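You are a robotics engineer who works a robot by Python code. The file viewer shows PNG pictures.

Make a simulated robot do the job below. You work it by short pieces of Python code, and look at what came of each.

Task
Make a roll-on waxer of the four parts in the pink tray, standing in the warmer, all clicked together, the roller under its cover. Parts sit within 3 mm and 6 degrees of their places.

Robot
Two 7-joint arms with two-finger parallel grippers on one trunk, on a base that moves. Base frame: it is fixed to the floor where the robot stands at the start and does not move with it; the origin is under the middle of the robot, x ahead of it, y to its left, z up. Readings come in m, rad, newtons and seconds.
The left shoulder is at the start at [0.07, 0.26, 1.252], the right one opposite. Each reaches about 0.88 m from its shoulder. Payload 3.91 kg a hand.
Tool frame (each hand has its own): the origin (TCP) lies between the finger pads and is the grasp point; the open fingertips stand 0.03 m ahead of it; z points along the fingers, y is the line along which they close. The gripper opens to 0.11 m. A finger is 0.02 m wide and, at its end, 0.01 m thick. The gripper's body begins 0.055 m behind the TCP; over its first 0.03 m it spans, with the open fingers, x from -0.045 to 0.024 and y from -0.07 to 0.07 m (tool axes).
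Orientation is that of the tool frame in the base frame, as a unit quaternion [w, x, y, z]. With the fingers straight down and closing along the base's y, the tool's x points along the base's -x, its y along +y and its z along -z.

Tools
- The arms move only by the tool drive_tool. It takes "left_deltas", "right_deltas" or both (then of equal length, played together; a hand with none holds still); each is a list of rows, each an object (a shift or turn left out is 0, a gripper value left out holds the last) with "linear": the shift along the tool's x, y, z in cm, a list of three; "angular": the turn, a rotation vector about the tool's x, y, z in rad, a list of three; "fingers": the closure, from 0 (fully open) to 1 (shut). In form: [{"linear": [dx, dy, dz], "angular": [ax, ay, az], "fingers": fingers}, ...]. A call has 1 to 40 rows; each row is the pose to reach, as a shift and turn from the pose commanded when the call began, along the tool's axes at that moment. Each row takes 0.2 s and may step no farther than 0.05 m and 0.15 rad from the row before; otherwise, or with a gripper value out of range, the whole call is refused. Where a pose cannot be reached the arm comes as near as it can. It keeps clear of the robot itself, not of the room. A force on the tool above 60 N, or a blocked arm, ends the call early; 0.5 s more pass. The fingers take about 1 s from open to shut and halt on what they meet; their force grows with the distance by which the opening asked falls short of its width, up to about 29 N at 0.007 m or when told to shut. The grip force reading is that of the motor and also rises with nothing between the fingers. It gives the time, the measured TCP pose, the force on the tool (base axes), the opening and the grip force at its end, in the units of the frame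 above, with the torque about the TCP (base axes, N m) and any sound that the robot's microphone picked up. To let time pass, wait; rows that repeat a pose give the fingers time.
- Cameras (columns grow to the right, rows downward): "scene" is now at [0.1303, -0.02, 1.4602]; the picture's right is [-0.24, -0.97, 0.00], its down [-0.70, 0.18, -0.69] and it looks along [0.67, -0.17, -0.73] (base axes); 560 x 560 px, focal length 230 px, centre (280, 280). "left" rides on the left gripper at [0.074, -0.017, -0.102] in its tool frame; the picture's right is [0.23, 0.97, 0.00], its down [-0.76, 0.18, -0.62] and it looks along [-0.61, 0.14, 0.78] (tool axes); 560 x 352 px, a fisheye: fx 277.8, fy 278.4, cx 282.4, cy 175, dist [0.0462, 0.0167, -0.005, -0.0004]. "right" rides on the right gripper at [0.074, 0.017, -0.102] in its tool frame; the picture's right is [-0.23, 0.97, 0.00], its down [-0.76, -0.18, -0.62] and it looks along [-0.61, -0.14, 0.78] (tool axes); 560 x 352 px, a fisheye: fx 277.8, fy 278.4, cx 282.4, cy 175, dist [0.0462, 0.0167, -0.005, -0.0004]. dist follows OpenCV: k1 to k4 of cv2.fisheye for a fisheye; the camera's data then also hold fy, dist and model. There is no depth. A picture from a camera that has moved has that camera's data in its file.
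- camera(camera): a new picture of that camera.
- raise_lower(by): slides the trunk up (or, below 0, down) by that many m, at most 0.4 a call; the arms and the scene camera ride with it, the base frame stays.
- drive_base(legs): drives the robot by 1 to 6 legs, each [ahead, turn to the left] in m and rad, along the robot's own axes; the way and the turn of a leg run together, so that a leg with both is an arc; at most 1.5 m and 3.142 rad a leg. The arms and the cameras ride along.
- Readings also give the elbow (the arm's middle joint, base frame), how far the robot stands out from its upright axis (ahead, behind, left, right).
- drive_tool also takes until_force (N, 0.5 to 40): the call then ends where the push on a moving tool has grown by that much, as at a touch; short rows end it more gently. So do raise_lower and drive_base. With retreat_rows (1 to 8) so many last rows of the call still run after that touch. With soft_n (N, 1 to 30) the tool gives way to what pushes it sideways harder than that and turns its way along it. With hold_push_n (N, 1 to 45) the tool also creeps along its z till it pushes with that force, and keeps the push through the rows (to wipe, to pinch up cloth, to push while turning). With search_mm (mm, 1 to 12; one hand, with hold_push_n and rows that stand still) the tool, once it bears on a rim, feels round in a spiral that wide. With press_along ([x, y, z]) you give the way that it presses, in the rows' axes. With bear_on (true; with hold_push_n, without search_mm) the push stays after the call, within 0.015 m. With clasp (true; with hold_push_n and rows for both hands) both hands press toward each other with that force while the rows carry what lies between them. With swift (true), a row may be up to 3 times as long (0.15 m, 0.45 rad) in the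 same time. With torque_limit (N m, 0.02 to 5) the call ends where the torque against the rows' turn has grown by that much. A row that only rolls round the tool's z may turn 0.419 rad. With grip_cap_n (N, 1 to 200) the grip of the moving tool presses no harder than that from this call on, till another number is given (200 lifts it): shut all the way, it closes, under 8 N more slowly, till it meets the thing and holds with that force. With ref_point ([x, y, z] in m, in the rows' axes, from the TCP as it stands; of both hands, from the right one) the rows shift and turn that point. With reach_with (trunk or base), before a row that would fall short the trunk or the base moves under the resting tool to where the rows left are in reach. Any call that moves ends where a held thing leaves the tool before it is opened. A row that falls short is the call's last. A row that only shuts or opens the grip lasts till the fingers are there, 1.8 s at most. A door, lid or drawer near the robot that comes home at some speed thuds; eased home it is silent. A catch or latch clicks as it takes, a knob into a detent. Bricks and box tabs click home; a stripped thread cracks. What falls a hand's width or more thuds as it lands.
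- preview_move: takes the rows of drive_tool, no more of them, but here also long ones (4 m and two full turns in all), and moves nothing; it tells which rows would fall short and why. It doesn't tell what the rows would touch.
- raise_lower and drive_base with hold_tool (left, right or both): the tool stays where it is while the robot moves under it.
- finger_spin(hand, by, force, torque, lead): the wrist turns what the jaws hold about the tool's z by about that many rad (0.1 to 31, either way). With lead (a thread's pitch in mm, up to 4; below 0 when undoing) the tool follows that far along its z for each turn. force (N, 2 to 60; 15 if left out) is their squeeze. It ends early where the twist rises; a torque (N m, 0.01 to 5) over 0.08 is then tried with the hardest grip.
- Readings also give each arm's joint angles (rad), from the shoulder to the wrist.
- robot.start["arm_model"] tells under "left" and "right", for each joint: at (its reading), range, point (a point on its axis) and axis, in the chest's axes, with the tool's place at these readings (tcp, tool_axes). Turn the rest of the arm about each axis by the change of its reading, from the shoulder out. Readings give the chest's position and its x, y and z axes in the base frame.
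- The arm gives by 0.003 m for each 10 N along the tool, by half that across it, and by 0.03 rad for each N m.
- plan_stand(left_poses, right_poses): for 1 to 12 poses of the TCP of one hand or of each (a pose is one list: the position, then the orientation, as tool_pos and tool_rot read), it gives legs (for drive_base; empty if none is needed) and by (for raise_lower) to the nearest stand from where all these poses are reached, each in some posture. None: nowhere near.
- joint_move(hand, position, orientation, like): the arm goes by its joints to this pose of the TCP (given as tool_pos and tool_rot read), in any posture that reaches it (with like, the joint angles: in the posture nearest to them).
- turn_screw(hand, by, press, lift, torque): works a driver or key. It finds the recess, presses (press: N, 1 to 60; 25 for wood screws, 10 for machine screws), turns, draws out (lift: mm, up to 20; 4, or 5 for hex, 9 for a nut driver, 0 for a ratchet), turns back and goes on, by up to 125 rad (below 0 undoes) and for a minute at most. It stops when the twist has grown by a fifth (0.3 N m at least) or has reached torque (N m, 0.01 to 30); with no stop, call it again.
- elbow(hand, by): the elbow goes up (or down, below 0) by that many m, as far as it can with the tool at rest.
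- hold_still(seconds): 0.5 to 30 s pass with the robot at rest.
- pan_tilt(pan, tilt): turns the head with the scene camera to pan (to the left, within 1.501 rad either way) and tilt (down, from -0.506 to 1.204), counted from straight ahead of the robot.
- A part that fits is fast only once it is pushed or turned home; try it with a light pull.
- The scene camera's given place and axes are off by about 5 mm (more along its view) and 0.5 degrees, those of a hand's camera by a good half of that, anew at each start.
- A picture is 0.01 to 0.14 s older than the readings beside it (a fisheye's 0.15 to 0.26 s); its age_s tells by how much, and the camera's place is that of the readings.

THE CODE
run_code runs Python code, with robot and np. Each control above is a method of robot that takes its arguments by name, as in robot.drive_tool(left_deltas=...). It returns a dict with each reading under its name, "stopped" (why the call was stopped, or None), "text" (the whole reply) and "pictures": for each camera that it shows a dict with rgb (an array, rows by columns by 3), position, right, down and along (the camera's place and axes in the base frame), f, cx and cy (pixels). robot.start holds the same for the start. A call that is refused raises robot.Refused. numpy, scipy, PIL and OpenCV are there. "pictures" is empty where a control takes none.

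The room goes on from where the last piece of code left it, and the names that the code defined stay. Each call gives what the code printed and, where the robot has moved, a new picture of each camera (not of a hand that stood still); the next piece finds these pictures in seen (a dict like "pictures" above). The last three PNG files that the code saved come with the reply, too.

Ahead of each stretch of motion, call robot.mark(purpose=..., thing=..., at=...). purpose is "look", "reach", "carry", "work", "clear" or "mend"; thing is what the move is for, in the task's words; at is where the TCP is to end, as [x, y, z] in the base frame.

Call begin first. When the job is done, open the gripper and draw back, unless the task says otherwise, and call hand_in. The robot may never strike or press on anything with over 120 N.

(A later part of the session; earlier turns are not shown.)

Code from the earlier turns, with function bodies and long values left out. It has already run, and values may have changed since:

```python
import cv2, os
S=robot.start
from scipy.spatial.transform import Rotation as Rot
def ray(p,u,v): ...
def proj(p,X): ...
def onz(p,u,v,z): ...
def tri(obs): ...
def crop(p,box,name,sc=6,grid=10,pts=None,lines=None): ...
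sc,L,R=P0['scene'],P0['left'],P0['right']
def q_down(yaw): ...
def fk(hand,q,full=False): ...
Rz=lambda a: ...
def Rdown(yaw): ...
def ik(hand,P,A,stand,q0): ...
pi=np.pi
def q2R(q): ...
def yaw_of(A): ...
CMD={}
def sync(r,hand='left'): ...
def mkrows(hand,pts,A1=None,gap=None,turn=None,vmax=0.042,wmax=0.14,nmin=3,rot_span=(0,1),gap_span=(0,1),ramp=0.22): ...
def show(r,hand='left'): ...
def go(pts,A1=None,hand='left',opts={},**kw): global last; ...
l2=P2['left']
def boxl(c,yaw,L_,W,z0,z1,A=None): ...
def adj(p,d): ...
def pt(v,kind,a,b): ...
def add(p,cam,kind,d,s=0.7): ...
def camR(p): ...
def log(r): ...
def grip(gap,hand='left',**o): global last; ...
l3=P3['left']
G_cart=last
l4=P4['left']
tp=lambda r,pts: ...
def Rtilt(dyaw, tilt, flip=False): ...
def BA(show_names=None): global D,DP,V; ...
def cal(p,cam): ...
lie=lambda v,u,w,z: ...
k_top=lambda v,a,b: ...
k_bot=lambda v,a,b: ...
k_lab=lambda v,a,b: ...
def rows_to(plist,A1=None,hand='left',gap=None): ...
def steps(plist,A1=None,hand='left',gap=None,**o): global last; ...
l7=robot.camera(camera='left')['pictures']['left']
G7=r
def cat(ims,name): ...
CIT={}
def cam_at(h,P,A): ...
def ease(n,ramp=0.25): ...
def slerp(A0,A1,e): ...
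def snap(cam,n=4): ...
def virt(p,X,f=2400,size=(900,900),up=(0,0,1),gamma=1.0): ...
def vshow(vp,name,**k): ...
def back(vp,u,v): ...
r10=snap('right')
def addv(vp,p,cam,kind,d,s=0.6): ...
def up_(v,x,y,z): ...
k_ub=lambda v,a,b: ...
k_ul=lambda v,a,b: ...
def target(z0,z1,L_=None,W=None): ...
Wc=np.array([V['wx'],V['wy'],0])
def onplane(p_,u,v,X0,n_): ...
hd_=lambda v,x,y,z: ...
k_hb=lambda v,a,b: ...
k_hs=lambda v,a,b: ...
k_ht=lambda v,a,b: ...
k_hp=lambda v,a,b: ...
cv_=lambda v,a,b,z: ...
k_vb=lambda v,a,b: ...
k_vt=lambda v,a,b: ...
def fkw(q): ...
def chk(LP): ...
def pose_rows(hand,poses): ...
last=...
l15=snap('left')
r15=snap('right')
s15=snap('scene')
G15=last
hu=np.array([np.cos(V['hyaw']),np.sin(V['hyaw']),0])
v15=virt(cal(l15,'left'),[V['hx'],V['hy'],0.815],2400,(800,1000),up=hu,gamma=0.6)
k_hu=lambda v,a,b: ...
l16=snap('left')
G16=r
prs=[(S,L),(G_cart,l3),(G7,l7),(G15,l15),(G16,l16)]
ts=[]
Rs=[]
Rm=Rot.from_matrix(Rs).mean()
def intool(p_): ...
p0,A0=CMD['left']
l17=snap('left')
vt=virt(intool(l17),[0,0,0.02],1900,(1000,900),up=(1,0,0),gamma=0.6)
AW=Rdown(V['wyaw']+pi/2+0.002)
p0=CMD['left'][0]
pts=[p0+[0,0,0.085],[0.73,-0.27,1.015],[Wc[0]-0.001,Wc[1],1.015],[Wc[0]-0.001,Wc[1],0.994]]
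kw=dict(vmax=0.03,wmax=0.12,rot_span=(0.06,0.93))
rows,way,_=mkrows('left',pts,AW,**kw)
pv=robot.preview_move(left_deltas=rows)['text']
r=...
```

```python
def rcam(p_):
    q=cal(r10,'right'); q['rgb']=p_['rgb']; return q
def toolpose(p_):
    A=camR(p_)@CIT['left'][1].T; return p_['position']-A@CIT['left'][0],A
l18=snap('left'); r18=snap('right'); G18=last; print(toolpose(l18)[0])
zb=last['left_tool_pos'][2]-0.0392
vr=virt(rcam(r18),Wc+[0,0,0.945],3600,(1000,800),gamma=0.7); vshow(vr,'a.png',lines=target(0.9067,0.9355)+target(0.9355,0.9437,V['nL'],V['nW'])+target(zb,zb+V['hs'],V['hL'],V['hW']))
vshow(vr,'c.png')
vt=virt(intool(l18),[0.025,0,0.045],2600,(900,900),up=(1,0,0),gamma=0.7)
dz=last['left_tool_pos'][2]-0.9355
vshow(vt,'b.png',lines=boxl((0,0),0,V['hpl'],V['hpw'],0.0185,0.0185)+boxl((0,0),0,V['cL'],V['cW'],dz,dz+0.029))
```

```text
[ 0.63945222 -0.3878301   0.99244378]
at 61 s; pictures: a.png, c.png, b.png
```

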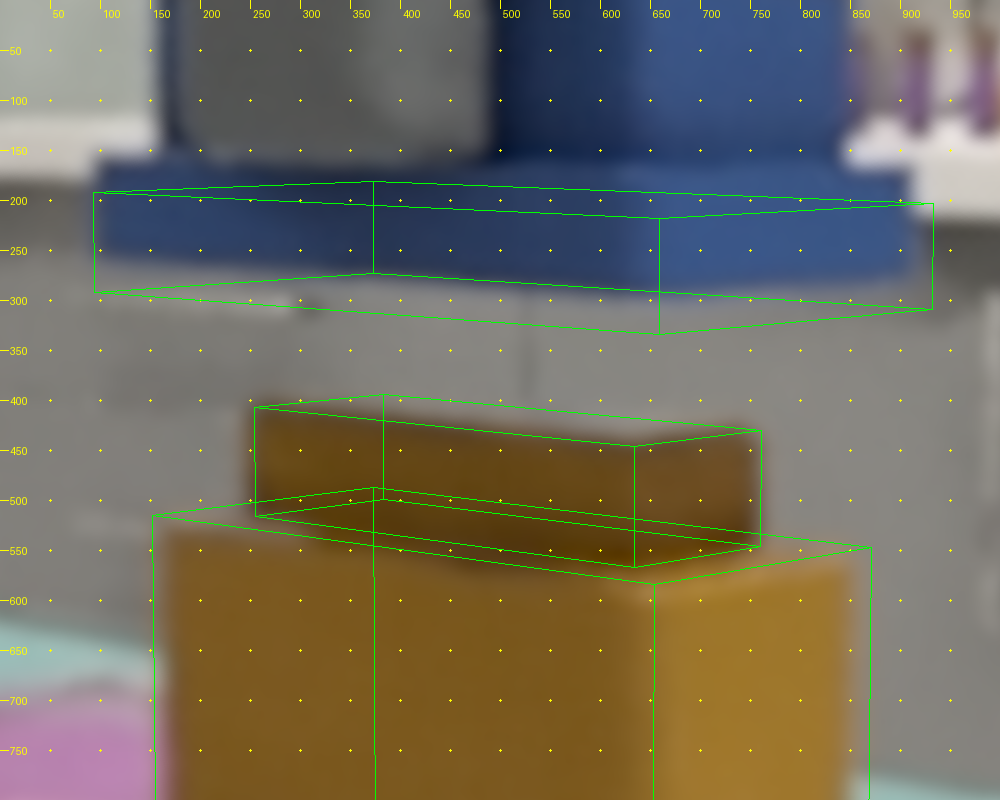

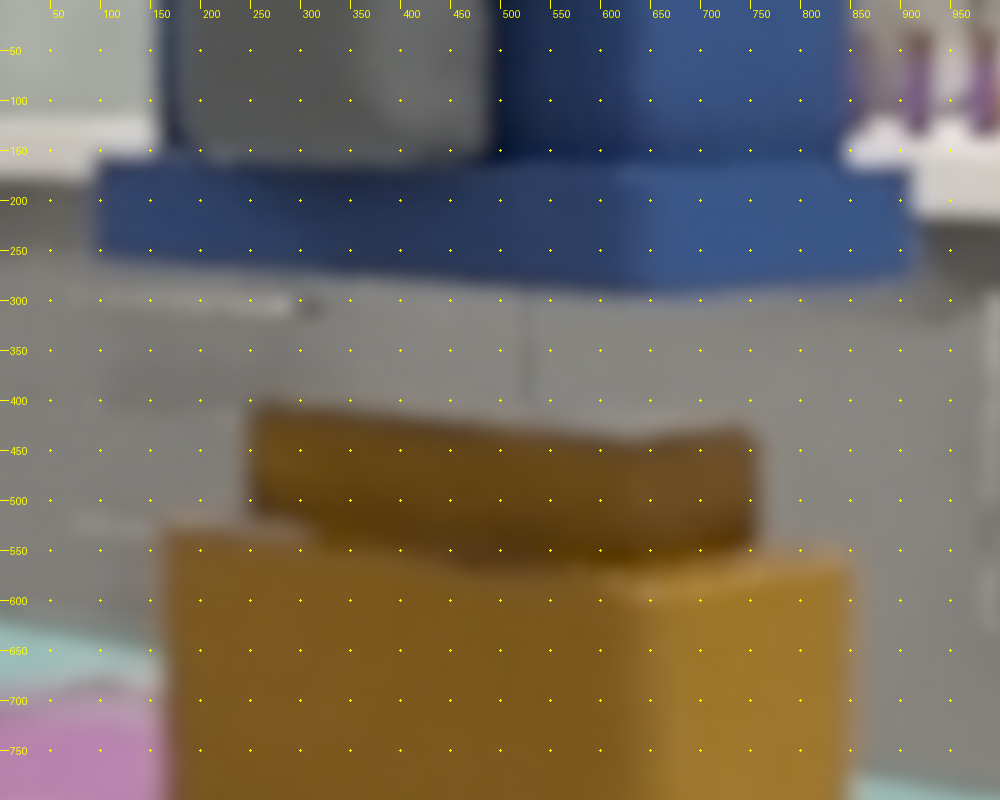

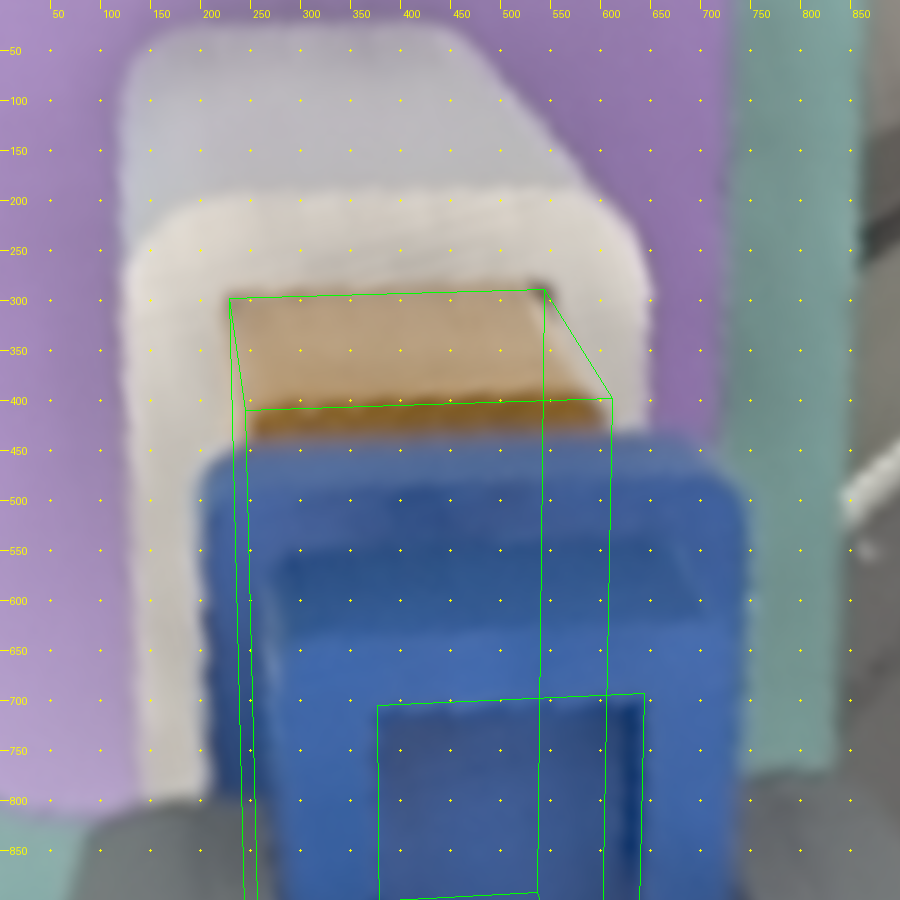

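```python
p=CMD['left'][0].copy(); AWc=CMD['left'][1].copy()
r=steps([[p[0],p[1],z] for z in (0.990,0.986,0.984,0.9825,0.981,0.9795,0.978,0.9765,0.975,0.974)],until_force=5); log(r)
def look(extra=[],z=0.945):
    global lN,rN
    lN=snap('left'); rN=snap('right')
    a=vshow(virt(rcam(rN),Wc+[0,0,z],3600,(1000,800),gamma=0.7),'a.png',lines=extra)
    b=vshow(virt(intool(lN),[0.012,0,0.035],2100,(800,900),up=(1,0,0),gamma=0.7),'b.png')
look()
```

```text
t 62.3 stopped stopped in row 6 (left hand): the force on the tool changed by as much as was asked; the commanded pose now lies on the row's line, as far along as the tool got pos [0.6385, -0.3872, 0.9806] yaw 1.7152 z [-0.0054 -0.0032 -1.    ] F [-1.2, -1.7, 0.5] T [-0.06, 0.02, 0.02] gap 0.0223 28.5 q [2.119, -0.134, -2.087, 1.319, -1.117, 0.672, -0.922]
   >> left joints allow a turn about the tool's z of: [2.443, -4.014]
   >> stopped in row 6 (left hand): the force on the tool changed by as much as was asked; the commanded pose now lies on the row's line, as far along as the tool got
at 62 s; pictures: scene, left, a.png, b.png
```

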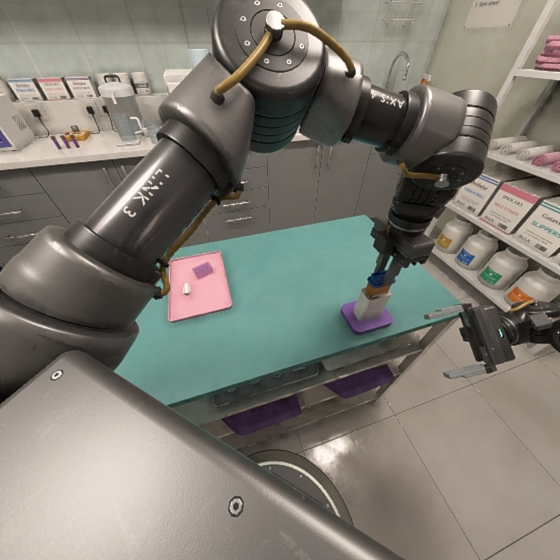

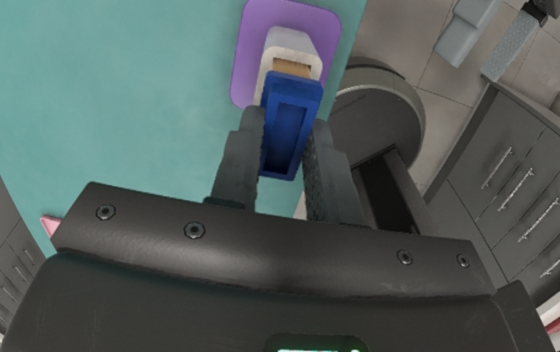

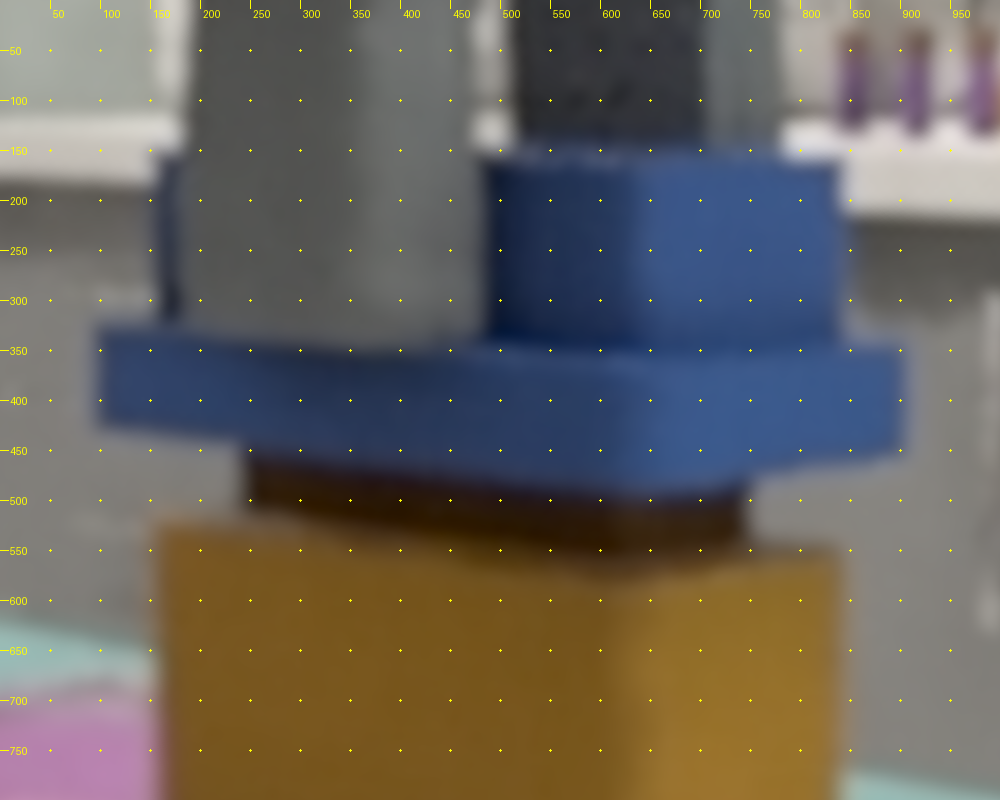

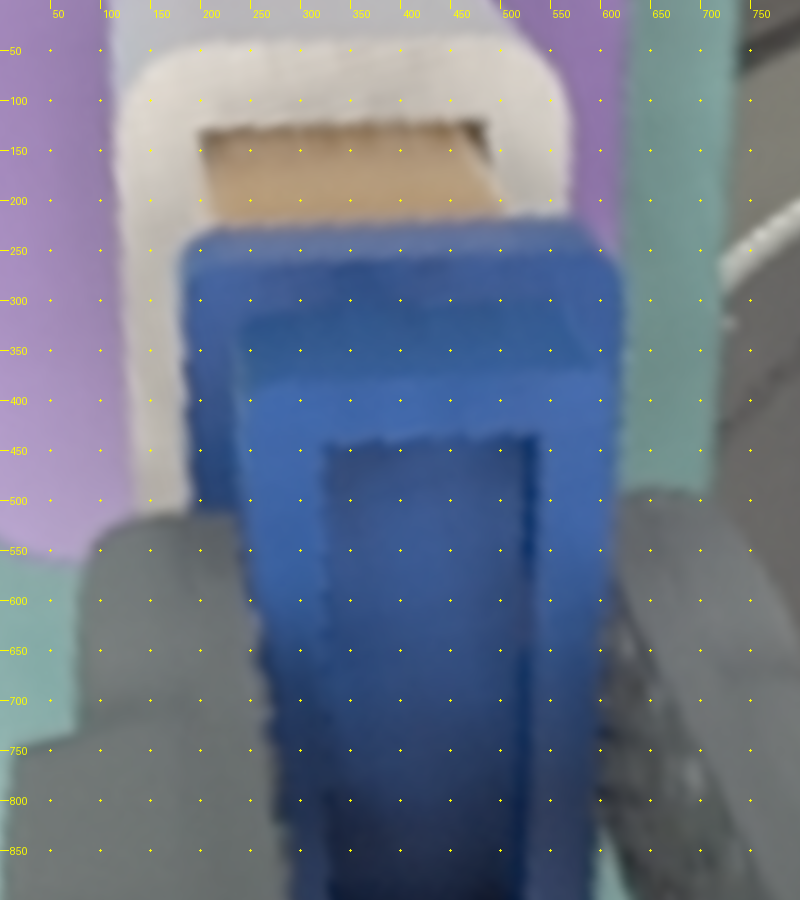

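```python
CMD['left']=[np.array([p[0],p[1],0.981]),AWc]
robot.mark(purpose='work',thing='the roller head, pressed home on the cartridge',at=[Wc[0],Wc[1],0.974])
r=steps([[p[0],p[1],z] for z in np.arange(0.9795,0.962,-0.0015)],until_force=28); log(r)
look()
```

```text
t 64.9 stopped None pos [0.6396, -0.3884, 0.9746] yaw 1.7152 z [-9.0e-04 -7.2e-03 -1.0e+00] F [1.0, -4.8, 23.6] T [0.0, 0.0, -0.01] gap 0.0223 29.4 q [2.103, -0.131, -2.087, 1.328, -1.11, 0.648, -0.913]
   >> left joints allow a turn about the tool's z of: [2.443, -4.014]
   >> heard: snap
   meas-cmd mm [ 0.6 -2.5 11.6] rot [-0.0072  0.0009 -0.0028]
at 65 s; pictures: scene, left, a.png, b.png
```

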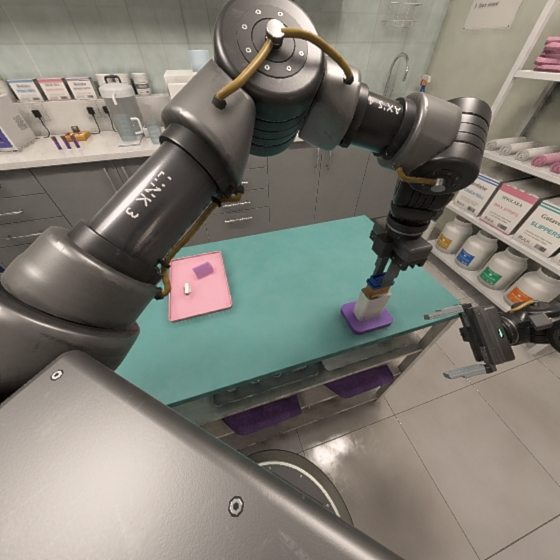

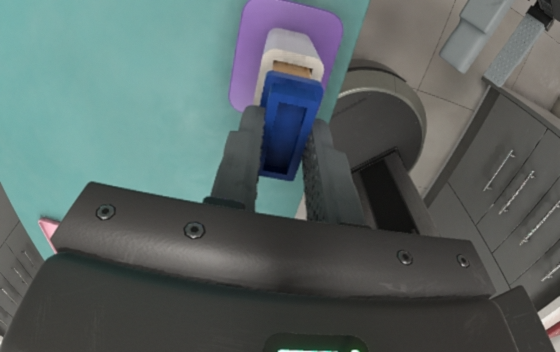

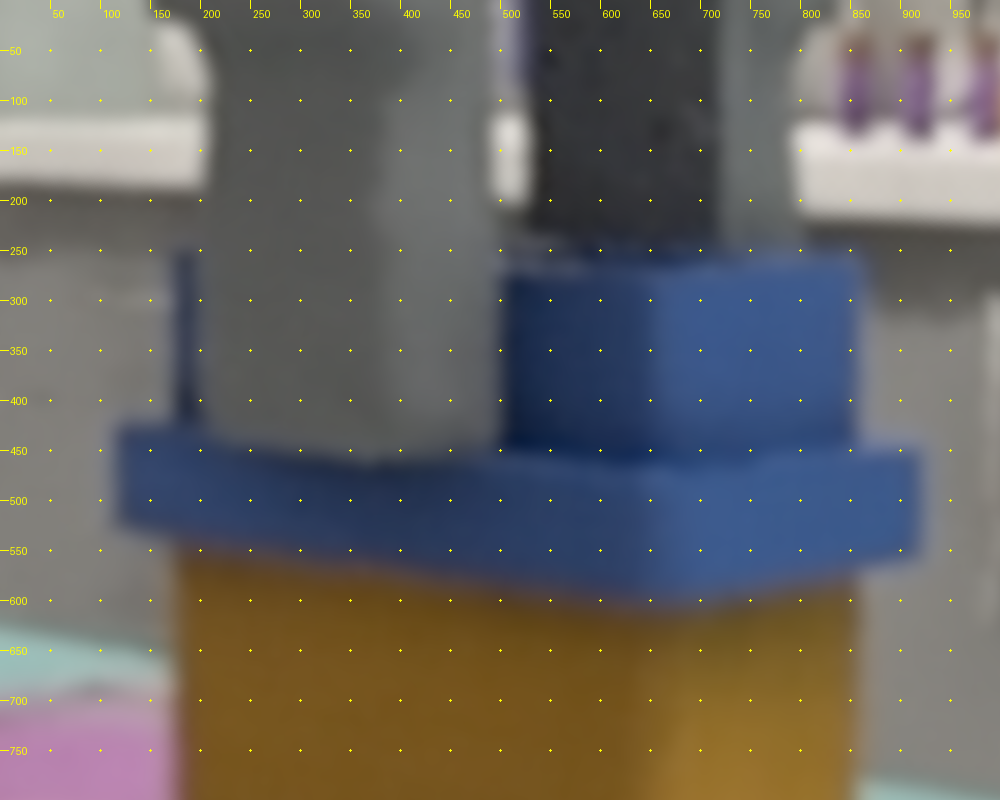

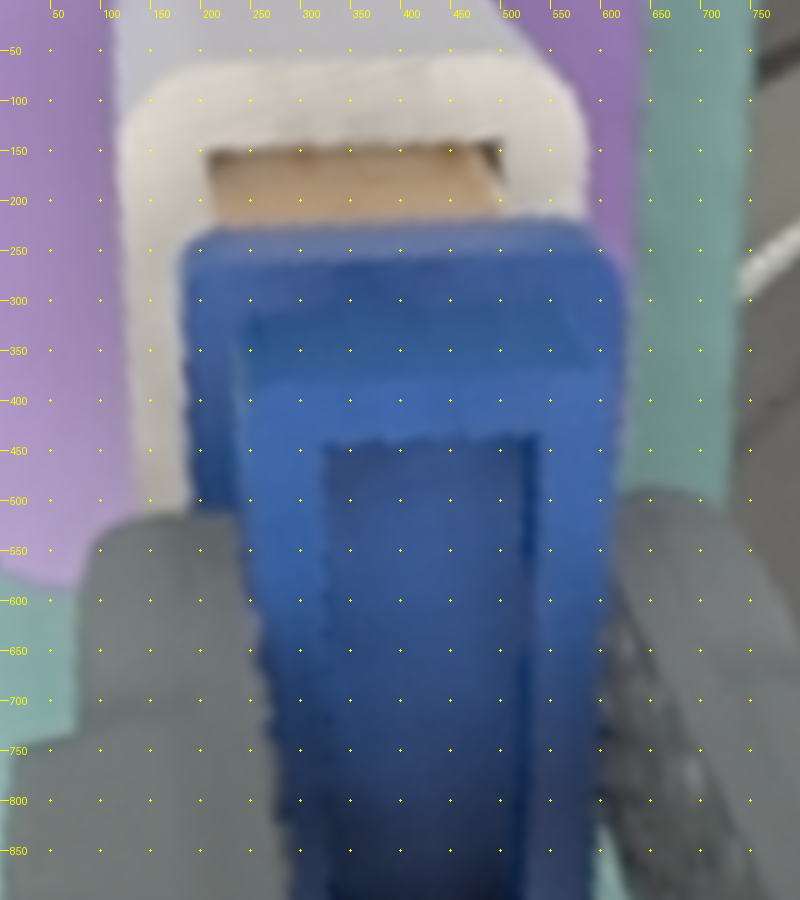

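```python
robot.mark(purpose='work',thing='the roller head, checked with a light pull',at=[Wc[0],Wc[1],0.979])
r=steps([[p[0]+0.0004,p[1]-0.0006,z] for z in (0.970,0.975,0.978,0.980,0.980,0.980)]); log(r)
look(z=0.93,extra=target(0.9067,0.9355))
```

```text
t 66.3 stopped None pos [0.6405, -0.3857, 0.981] yaw 1.7137 z [-0.007  -0.0019 -1.    ] F [-0.4, -1.6, -2.2] T [-0.1, 0.05, 0.02] gap 0.0223 29.4 q [2.115, -0.134, -2.086, 1.319, -1.119, 0.67, -0.922]
   >> left_mean force: [-0.89, -0.69, -1.14]
   >> right_mean force: [0.02, -0.05, 0.13]
   >> left joints allow a turn about the tool's z of: [2.443, -4.014]
   meas-cmd mm [1.1 0.8 1. ] rot [-0.0019  0.0069 -0.0043]
at 66 s; pictures: scene, left, a.png, b.png
```

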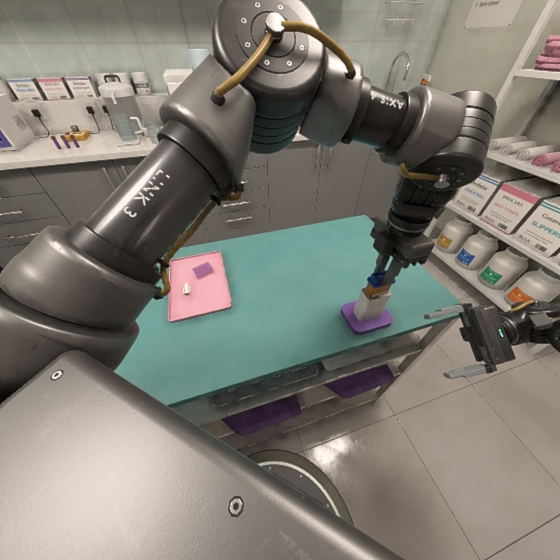

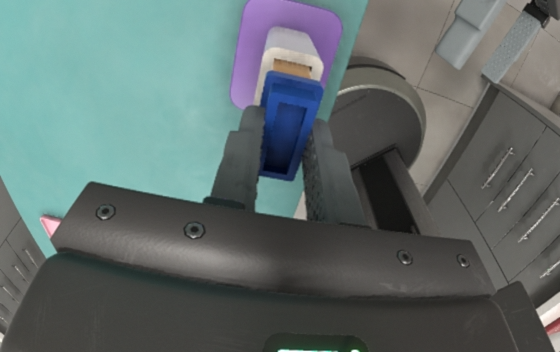

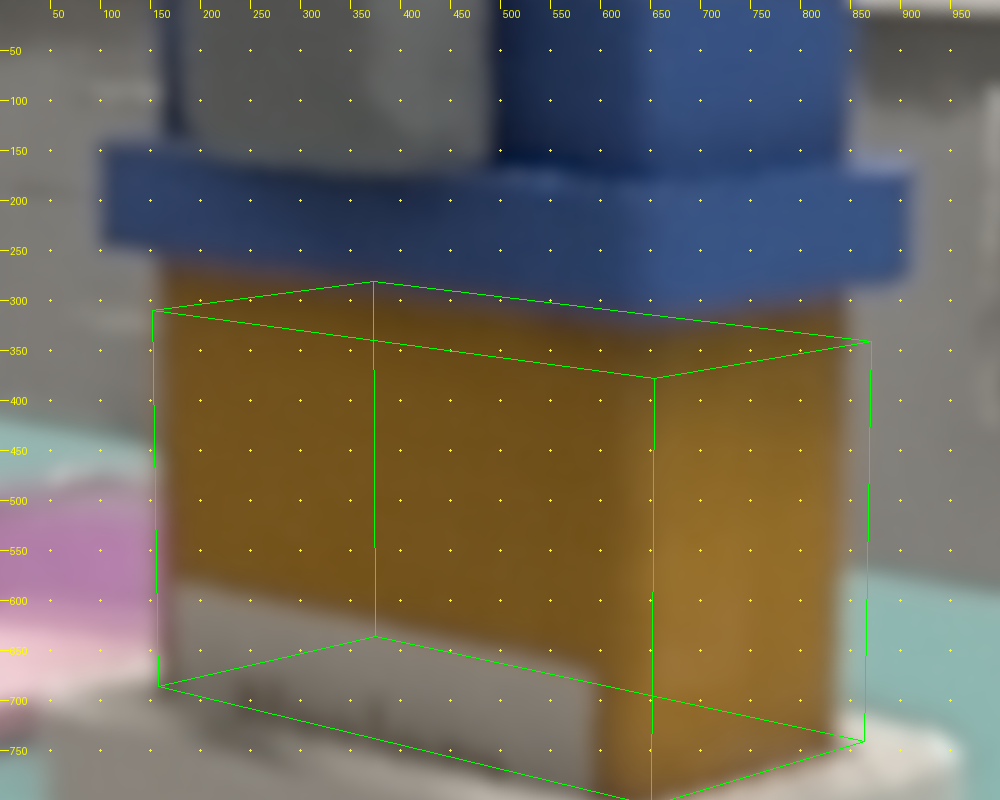

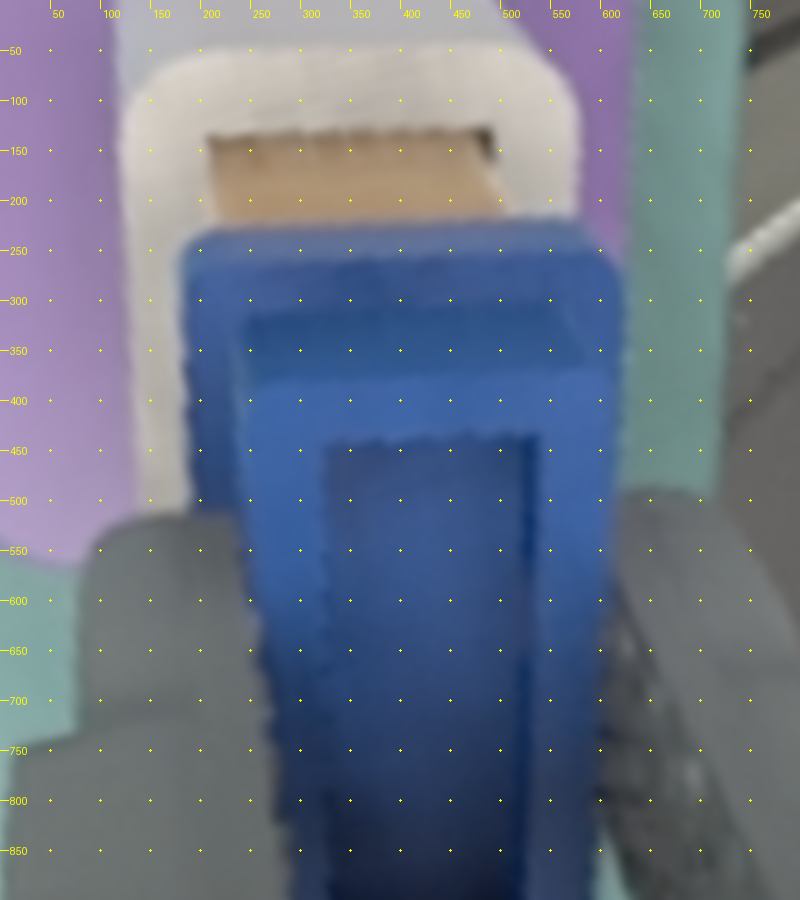

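```python
R0=np.array([0.817,0.101,0.808])
vo=[virt(cal(l2,'left'),R0,3000,(560,700),up=(1,0,0),gamma=1.5),virt(cal(l3,'left'),R0,2500,(560,700),up=(1,0,0),gamma=1.0),virt(cal(l4,'left'),R0,4500,(560,700),gamma=2)]
cat([vshow(v,None) for v in vo],'a.png')
vo2=[virt(rcam(r15),R0,7000,(700,560),gamma=1.8),virt(cal(s15,'scene'),R0,6000,(700,560),gamma=1.8)]
cat([vshow(v,None) for v in vo2],'b.png')
print(onz(v15,390,740,0.8228),[ (z,((onz(v15,390,740,z)-[V['hx'],V['hy'],0])@hu).round(4)) for z in (0.8198,0.8188,0.8178,0.8168)],V['hpl']/2)
```

```text
[0.91038125 0.12272407 0.8228    ] [(0.8198, np.float64(-0.0187)), (0.8188, np.float64(-0.0193)), (0.8178, np.float64(-0.0199)), (0.8168, np.float64(-0.0205))] 0.020252173905878884
at 66 s; pictures: a.png, b.png
```

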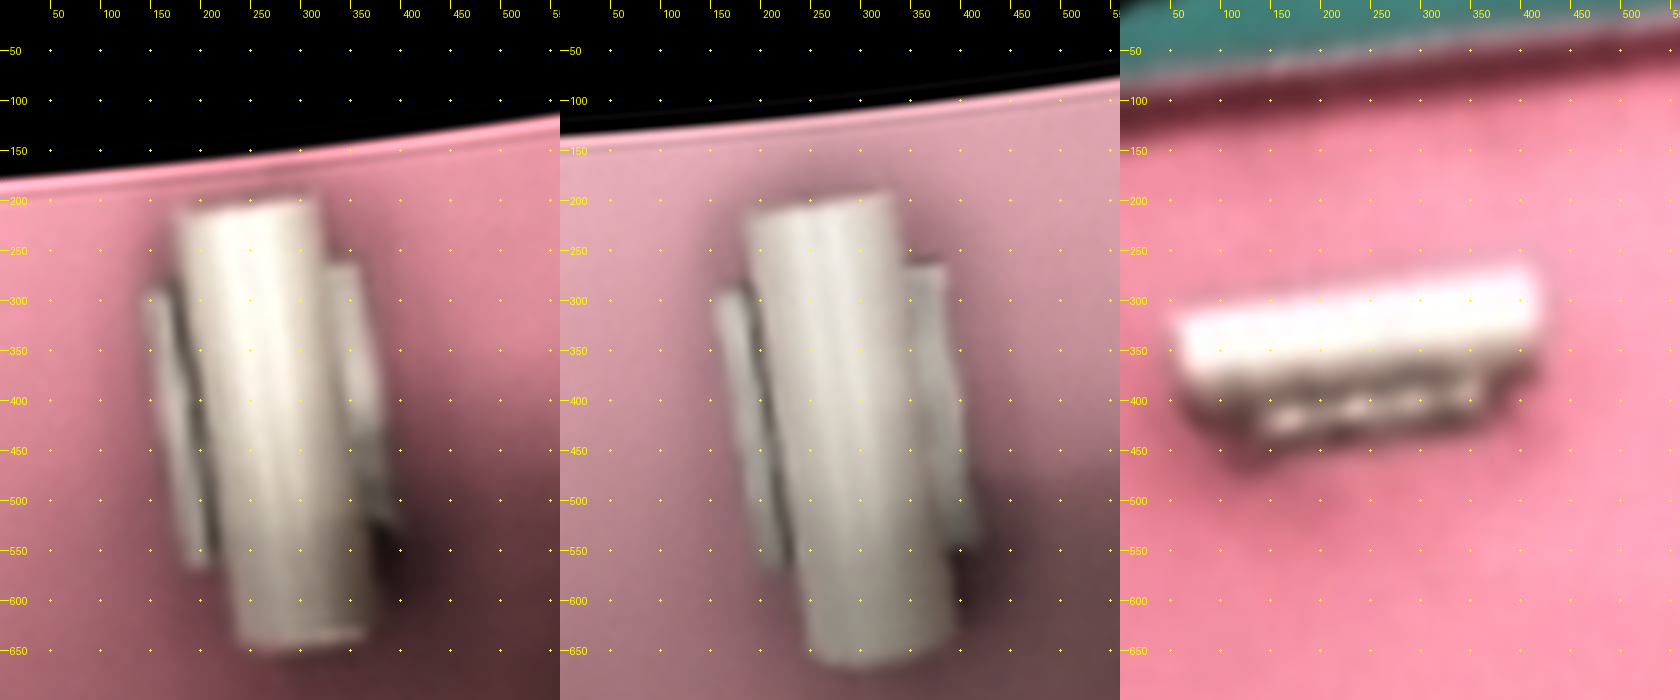

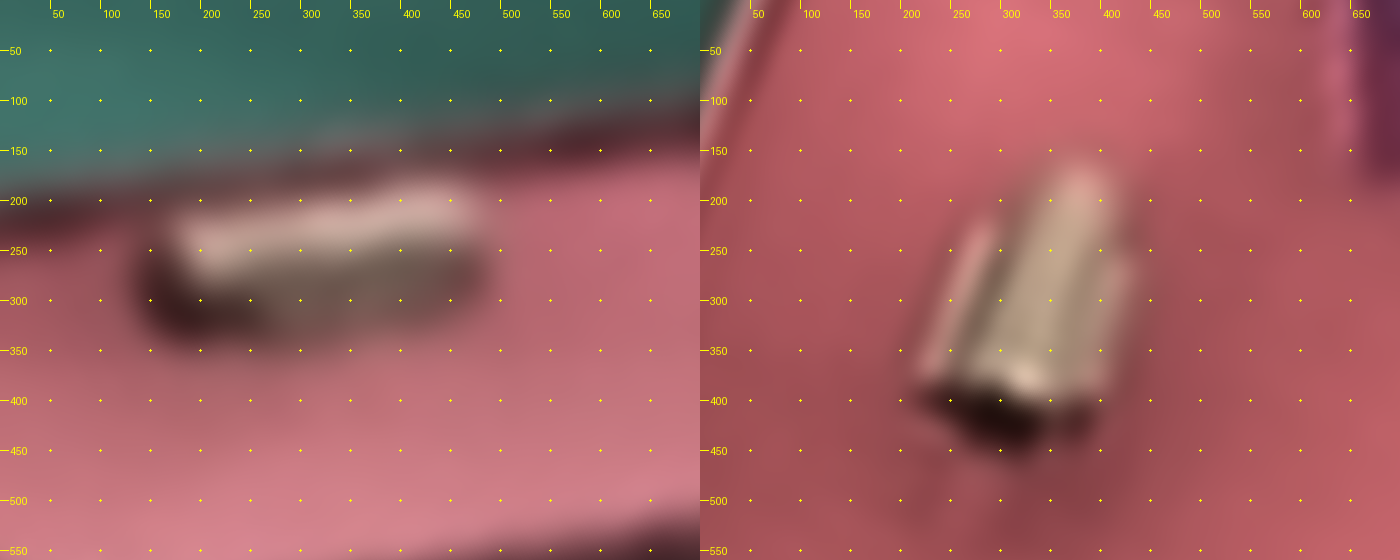

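```python
a=onz(vo[1],260,205,0.8082); b=onz(vo[1],320,645,0.8082); a2=onz(vo[0],246,207,0.8082); b2=onz(vo[0],302,632,0.8082)
RC=(a+b+a2+b2)/4; d=a-b+a2-b2; ryaw=np.arctan2(d[1],d[0]); print(a,b,a2,b2,RC,ryaw,np.linalg.norm(d)/2)
robot.mark(purpose='carry',thing='the cartridge with its head, back down in the warmer',at=[Wc[0],Wc[1],0.974])
r=steps([[p[0]+0.0002,p[1]-0.0006,z] for z in (0.977,0.9745,0.9735)]); log(r)
robot.mark(purpose='clear',thing='the roller head',at=[Wc[0],Wc[1],1.01])
r=grip(0.036); log(r); l20=snap('left'); r20=snap('right'); G20=r
p0=CMD['left'][0]
pts=[p0+[0,0,0.055],[0.72,-0.2,1.01],[RC[0],RC[1],0.92],[RC[0],RC[1],0.868]]
kw=dict(gap=0.055,gap_span=(0.1,1))
rows,way,_=mkrows('left',pts,Rdown(ryaw+pi/2),**kw); print(way[:7].round(3))
pv=robot.preview_move(left_deltas=rows)['text']; print(pv)
```

```text
[0.82979143 0.10272879 0.8082    ] [0.79035331 0.09734546 0.8082    ] [0.82992518 0.10404399 0.8082    ] [0.79105233 0.09895425 0.8082    ] [0.81028056 0.10076812 0.8082    ] 0.13294802007145604 0.039504095797903586
t 67.2 stopped None pos [0.6381, -0.3872, 0.9753] yaw 1.7165 z [-0.0039 -0.0045 -1.    ] F [-0.7, -1.4, -0.4] T [-0.06, 0.04, -0.05] gap 0.0223 28.9 q [2.107, -0.134, -2.086, 1.325, -1.115, 0.654, -0.915]
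   >> left joints allow a turn about the tool's z of: [2.443, -4.014]
   meas-cmd mm [-1.1 -0.7  1.8] rot [-0.0045  0.0039 -0.0015]
t 68.0 stopped None pos [0.6382, -0.3875, 0.9751] yaw 1.7165 z [-0.0041 -0.0017 -1.    ] F [0.0, 0.1, -0.6] T [0.01, -0.06, -0.03] gap 0.0363 0.0 q [2.107, -0.136, -2.087, 1.323, -1.115, 0.656, -0.916]
   >> left_mean force: [-0.11, -0.35, 0.22]
   >> right_mean force: [-0.08, -0.2, -0.21]
   >> left joints allow a turn about the tool's z of: [2.443, -4.014]
   meas-cmd mm [-1.  -1.   1.6] rot [-0.0017  0.0041 -0.0015]
[[ 0.639 -0.386  0.979]
 [ 0.641 -0.382  0.994]
 [ 0.649 -0.365  1.011]
 [ 0.663 -0.332  1.02 ]
 [ 0.679 -0.294  1.019]
 [ 0.695 -0.256  1.014]
 [ 0.71  -0.218  1.008]]
every row is in reach
at 68 s; pictures: scene, left
```

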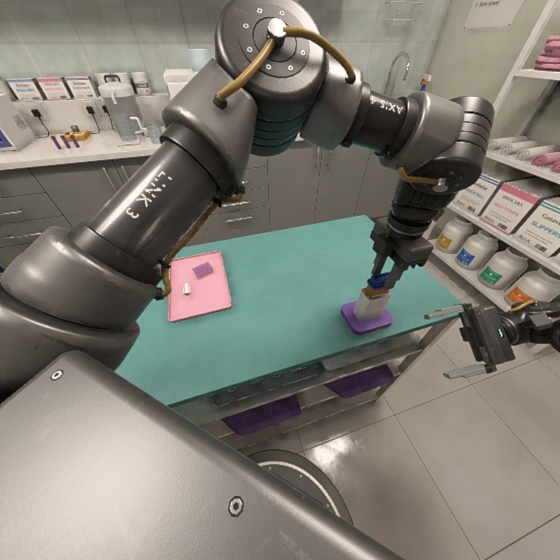

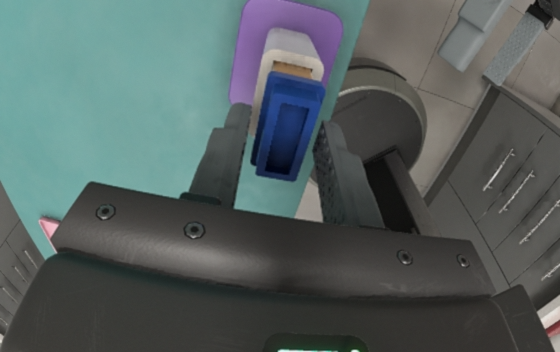

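```python
robot.mark(purpose='reach',thing='the roller',at=[RC[0],RC[1],0.838])
r=go(pts,Rdown(ryaw+pi/2),**kw); log(r)
l21=snap('left'); r21=snap('right'); G21=r
print(toolpose(l21)[0])
ru=np.array([np.cos(ryaw),np.sin(ryaw),0]); rw=np.array([-ru[1],ru[0],0])
def cyl(c,u,L_,rad):
    w=np.cross([0,0,1],u); t=np.linspace(0,2*pi,33)
    return [np.array([c+s*u*L_/2+rad*(np.cos(x)*w+np.sin(x)*np.array([0,0,1])) for x in t]) for s in(-1,1)]
v21=virt(cal(l21,'left'),RC,2600,(1100,700),up=-rw,gamma=1); vshow(v21,'a.png',lines=cyl(RC,ru,0.0393,0.0061)); vshow(v21,'b.png')
```

```text
t 72.1 stopped None pos [0.8102, 0.1036, 0.868] yaw 1.7068 z [-0.003   0.0026 -1.    ] F [0.4, -0.1, -0.7] T [0.0, -0.02, -0.01] gap 0.0554 0.1 q [2.22, 1.183, -2.375, 2.005, -1.302, 0.133, -1.655]
   >> left joints allow a turn about the tool's z of: [1.222, -4.538]
   meas-cmd mm [-0.1  2.8  0. ] rot [0.0026 0.003  0.003 ]
[0.80971779 0.10321783 0.86811027]
at 72 s; pictures: scene, left, a.png, b.png
```

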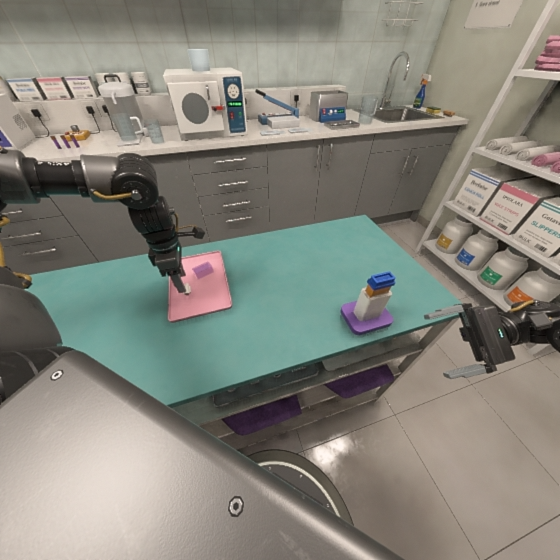

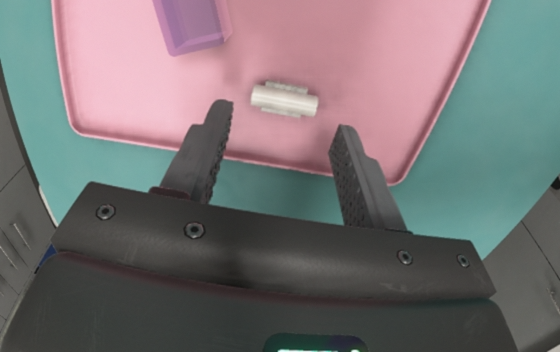

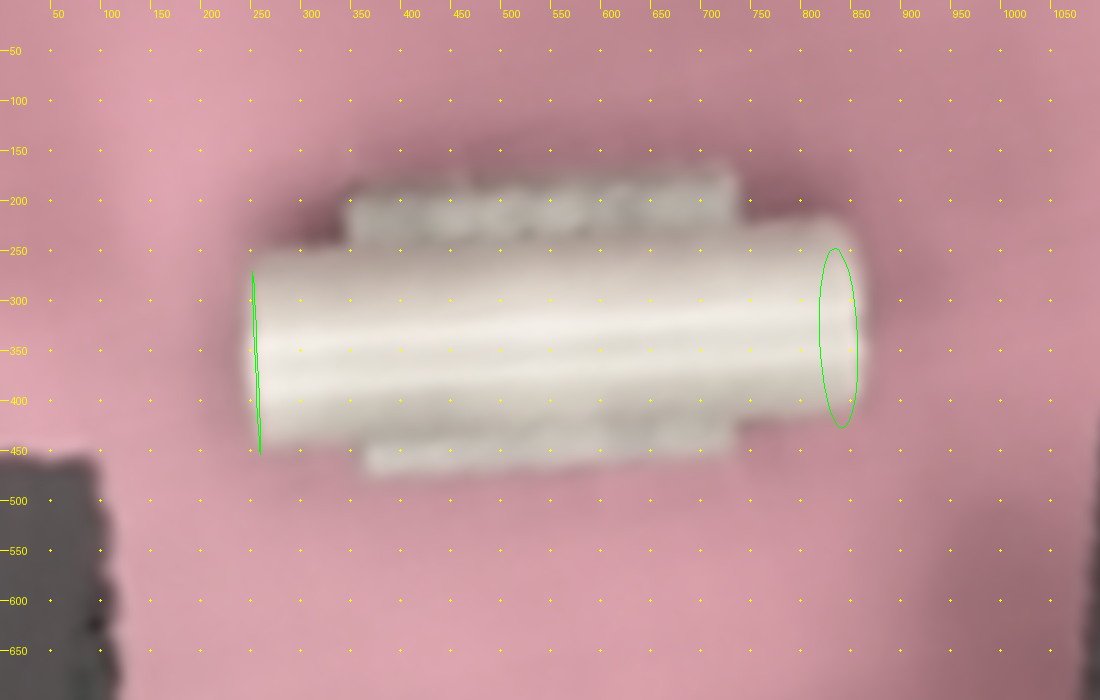

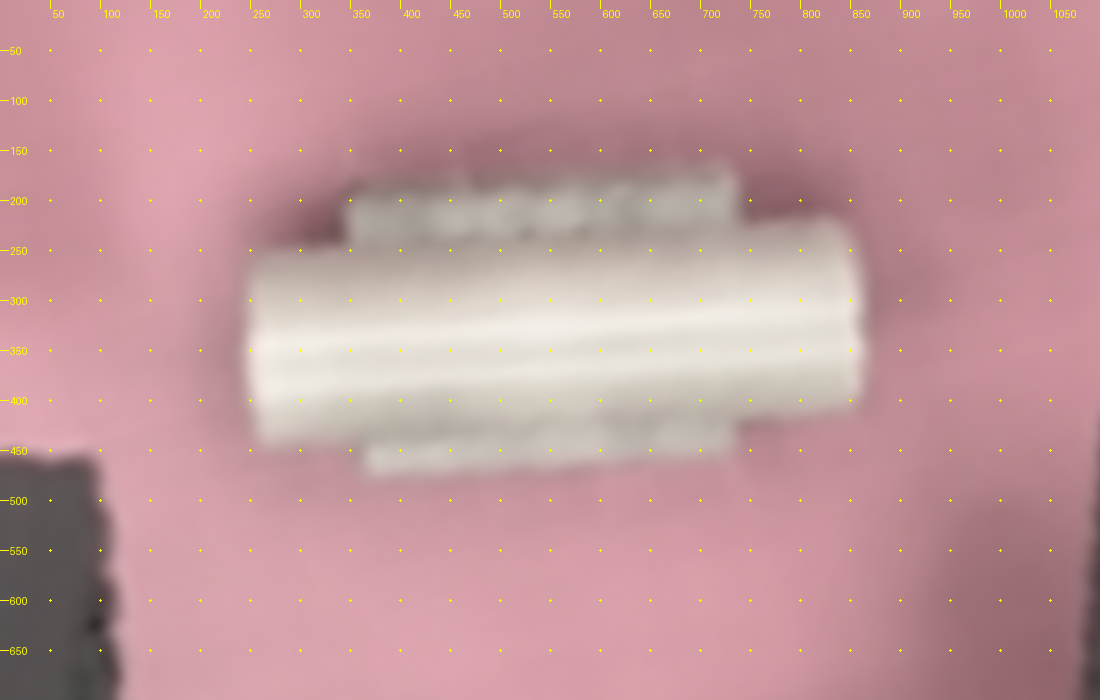

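```python
RC=np.array([0.8104,0.0997,0.809]); ryaw=0.146
r=go([[RC[0]+0.0002,RC[1]-0.002,0.839]],Rdown(ryaw+pi/2-0.001),vmax=0.01); log(r)
l22=snap('left'); print(toolpose(l22)[0])
def cylT(c,L_=0.04,rad=0.0065):
    t=np.linspace(0,2*pi,33)
    return [np.array([np.array(c)+[rad*np.cos(x),s*L_/2,rad*np.sin(x)] for x in t]) for s in(-1,1)]
vt=virt(intool(l22),[0,0,0.03],2000,(1100,600),up=(1,0,0)); vshow(vt,'a.png',lines=cylT([0,0,0.0293]))
```

```text
t 73.3 stopped None pos [0.8107, 0.0982, 0.8392] yaw 1.7137 z [-0.0043  0.0011 -1.    ] F [0.6, 0.1, -0.7] T [-0.02, -0.01, 0.0] gap 0.0554 0.0 q [2.082, 1.182, -2.309, 1.983, -1.262, 0.073, -1.648]
   >> left joints allow a turn about the tool's z of: [1.396, -4.538]
   meas-cmd mm [0.1 0.5 0.2] rot [ 0.0011  0.0043 -0.0021]
[0.81115657 0.09877432 0.83896554]
at 73 s; pictures: scene, left, a.png
```

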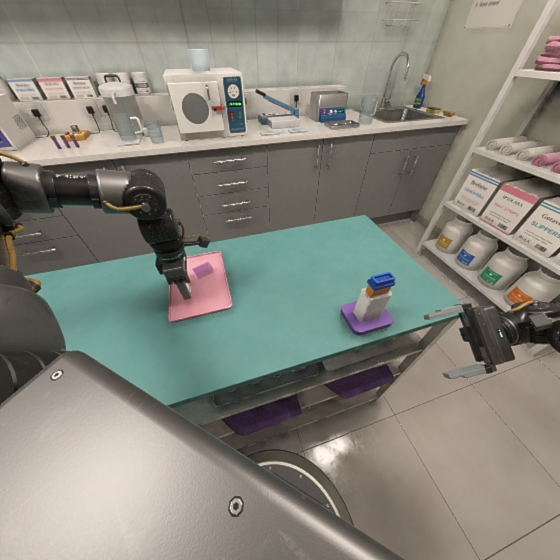

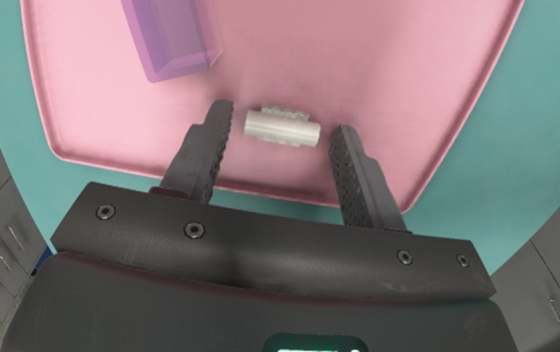

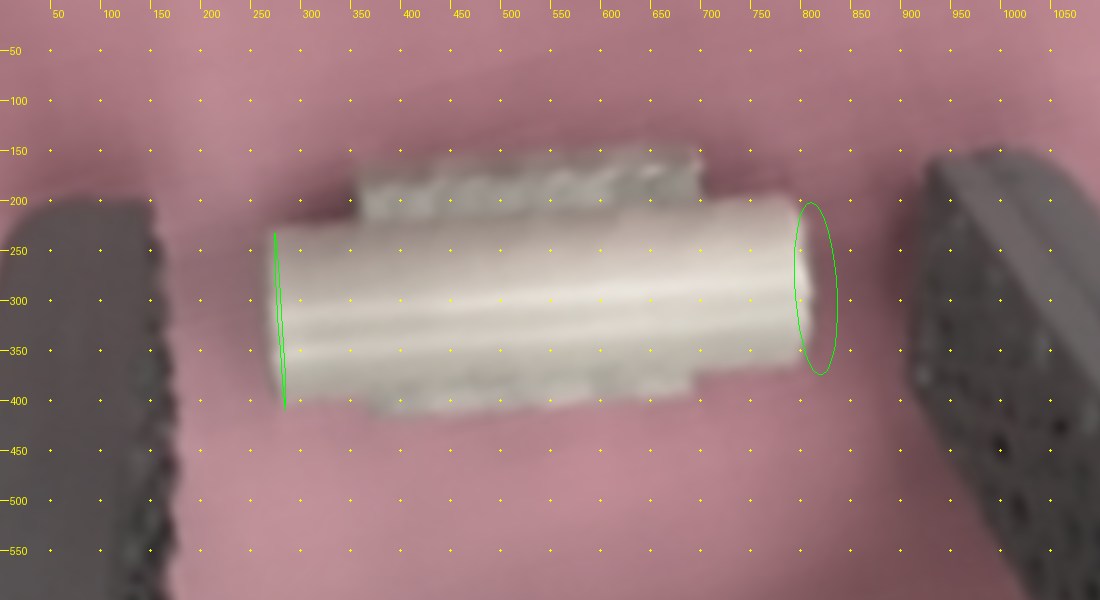

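```python
def prof(p_,X0,X1,n=200):
    X=np.linspace(X0,X1,n); uv=proj(p_,X).astype(np.float32)
    return X,cv2.remap(np.asarray(p_['rgb'],np.float32),uv[None,:,0],uv[None,:,1],cv2.INTER_CUBIC)[0]
ru=np.array([np.cos(ryaw),np.sin(ryaw),0]); rw=np.array([-ru[1],ru[0],0])
def extent(p_,c,u,half):
    X,c_=prof(p_,c-u*half,c+u*half,400); g=(c_[:,0]-c_[:,1])/(c_[:,0]+1); th=(np.median(np.r_[g[:20],g[-20:]])+g[180:220].mean())/2
    i=np.where(g<th)[0]; s=np.linspace(-half,half,400)*1000; return round(s[i[0]],2),round(s[i[-1]],2),round(s[i[-1]]-s[i[0]],2)
for nm,x in (('l2',l2),('l3',l3),('l21',l21),('l22',l22),('seen',seen['left'])):
    p_=cal(x,'left'); print(nm,x['age_s'],p_['position'].round(4),'len',extent(p_,RC,ru,0.025),'dia',extent(p_,RC+ru*0.016,rw,0.011),extent(p_,RC-ru*0.016,rw,0.011))
a=virt(cal(l21,'left'),[0.85,0.085,0.805],1200,(850,800),up=-rw); b=virt(cal(l22,'left'),[0.85,0.085,0.805],1050,(850,800),up=-rw)
ln=boxl((V['vx'],V['vy']),V['vyaw'],V['vW'],V['vL'],V['z0'],V['z0']+V['vH'])+cyl(RC,ru,.04,.0065)
cat([vshow(a,None,lines=ln),vshow(b,None,lines=ln)],'a.png')
```

```text
l2 0.169 [0.8561 0.0695 1.0738] len (np.float64(-20.49), np.float64(20.49), np.float64(40.98)) dia (np.float64(-4.71), np.float64(8.24), np.float64(12.96)) (np.float64(-5.05), np.float64(8.08), np.float64(13.12))
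l3 0.178 [0.8558 0.0663 1.0212] len (np.float64(-21.37), np.float64(19.86), np.float64(41.23)) dia (np.float64(-6.04), np.float64(6.7), np.float64(12.74)) (np.float64(-6.31), np.float64(6.86), np.float64(13.18))
l21 0.18 [0.8365 0.0357 0.9682] len (np.float64(-21.12), np.float64(20.36), np.float64(41.48)) dia (np.float64(-7.03), np.float64(6.64), np.float64(13.67)) (np.float64(-7.2), np.float64(6.53), np.float64(13.73))
l22 0.176 [0.8386 0.0312 0.9388] len (np.float64(-19.74), np.float64(21.49), np.float64(41.23)) dia (np.float64(-7.91), np.float64(6.37), np.float64(14.28)) (np.float64(-7.91), np.float64(6.09), np.float64(14.01))
seen 0.176 [0.8386 0.0312 0.9388] len (np.float64(-19.74), np.float64(21.49), np.float64(41.23)) dia (np.float64(-7.91), np.float64(6.37), np.float64(14.28)) (np.float64(-7.97), np.float64(6.09), np.float64(14.06))
at 73 s; pictures: a.png
```

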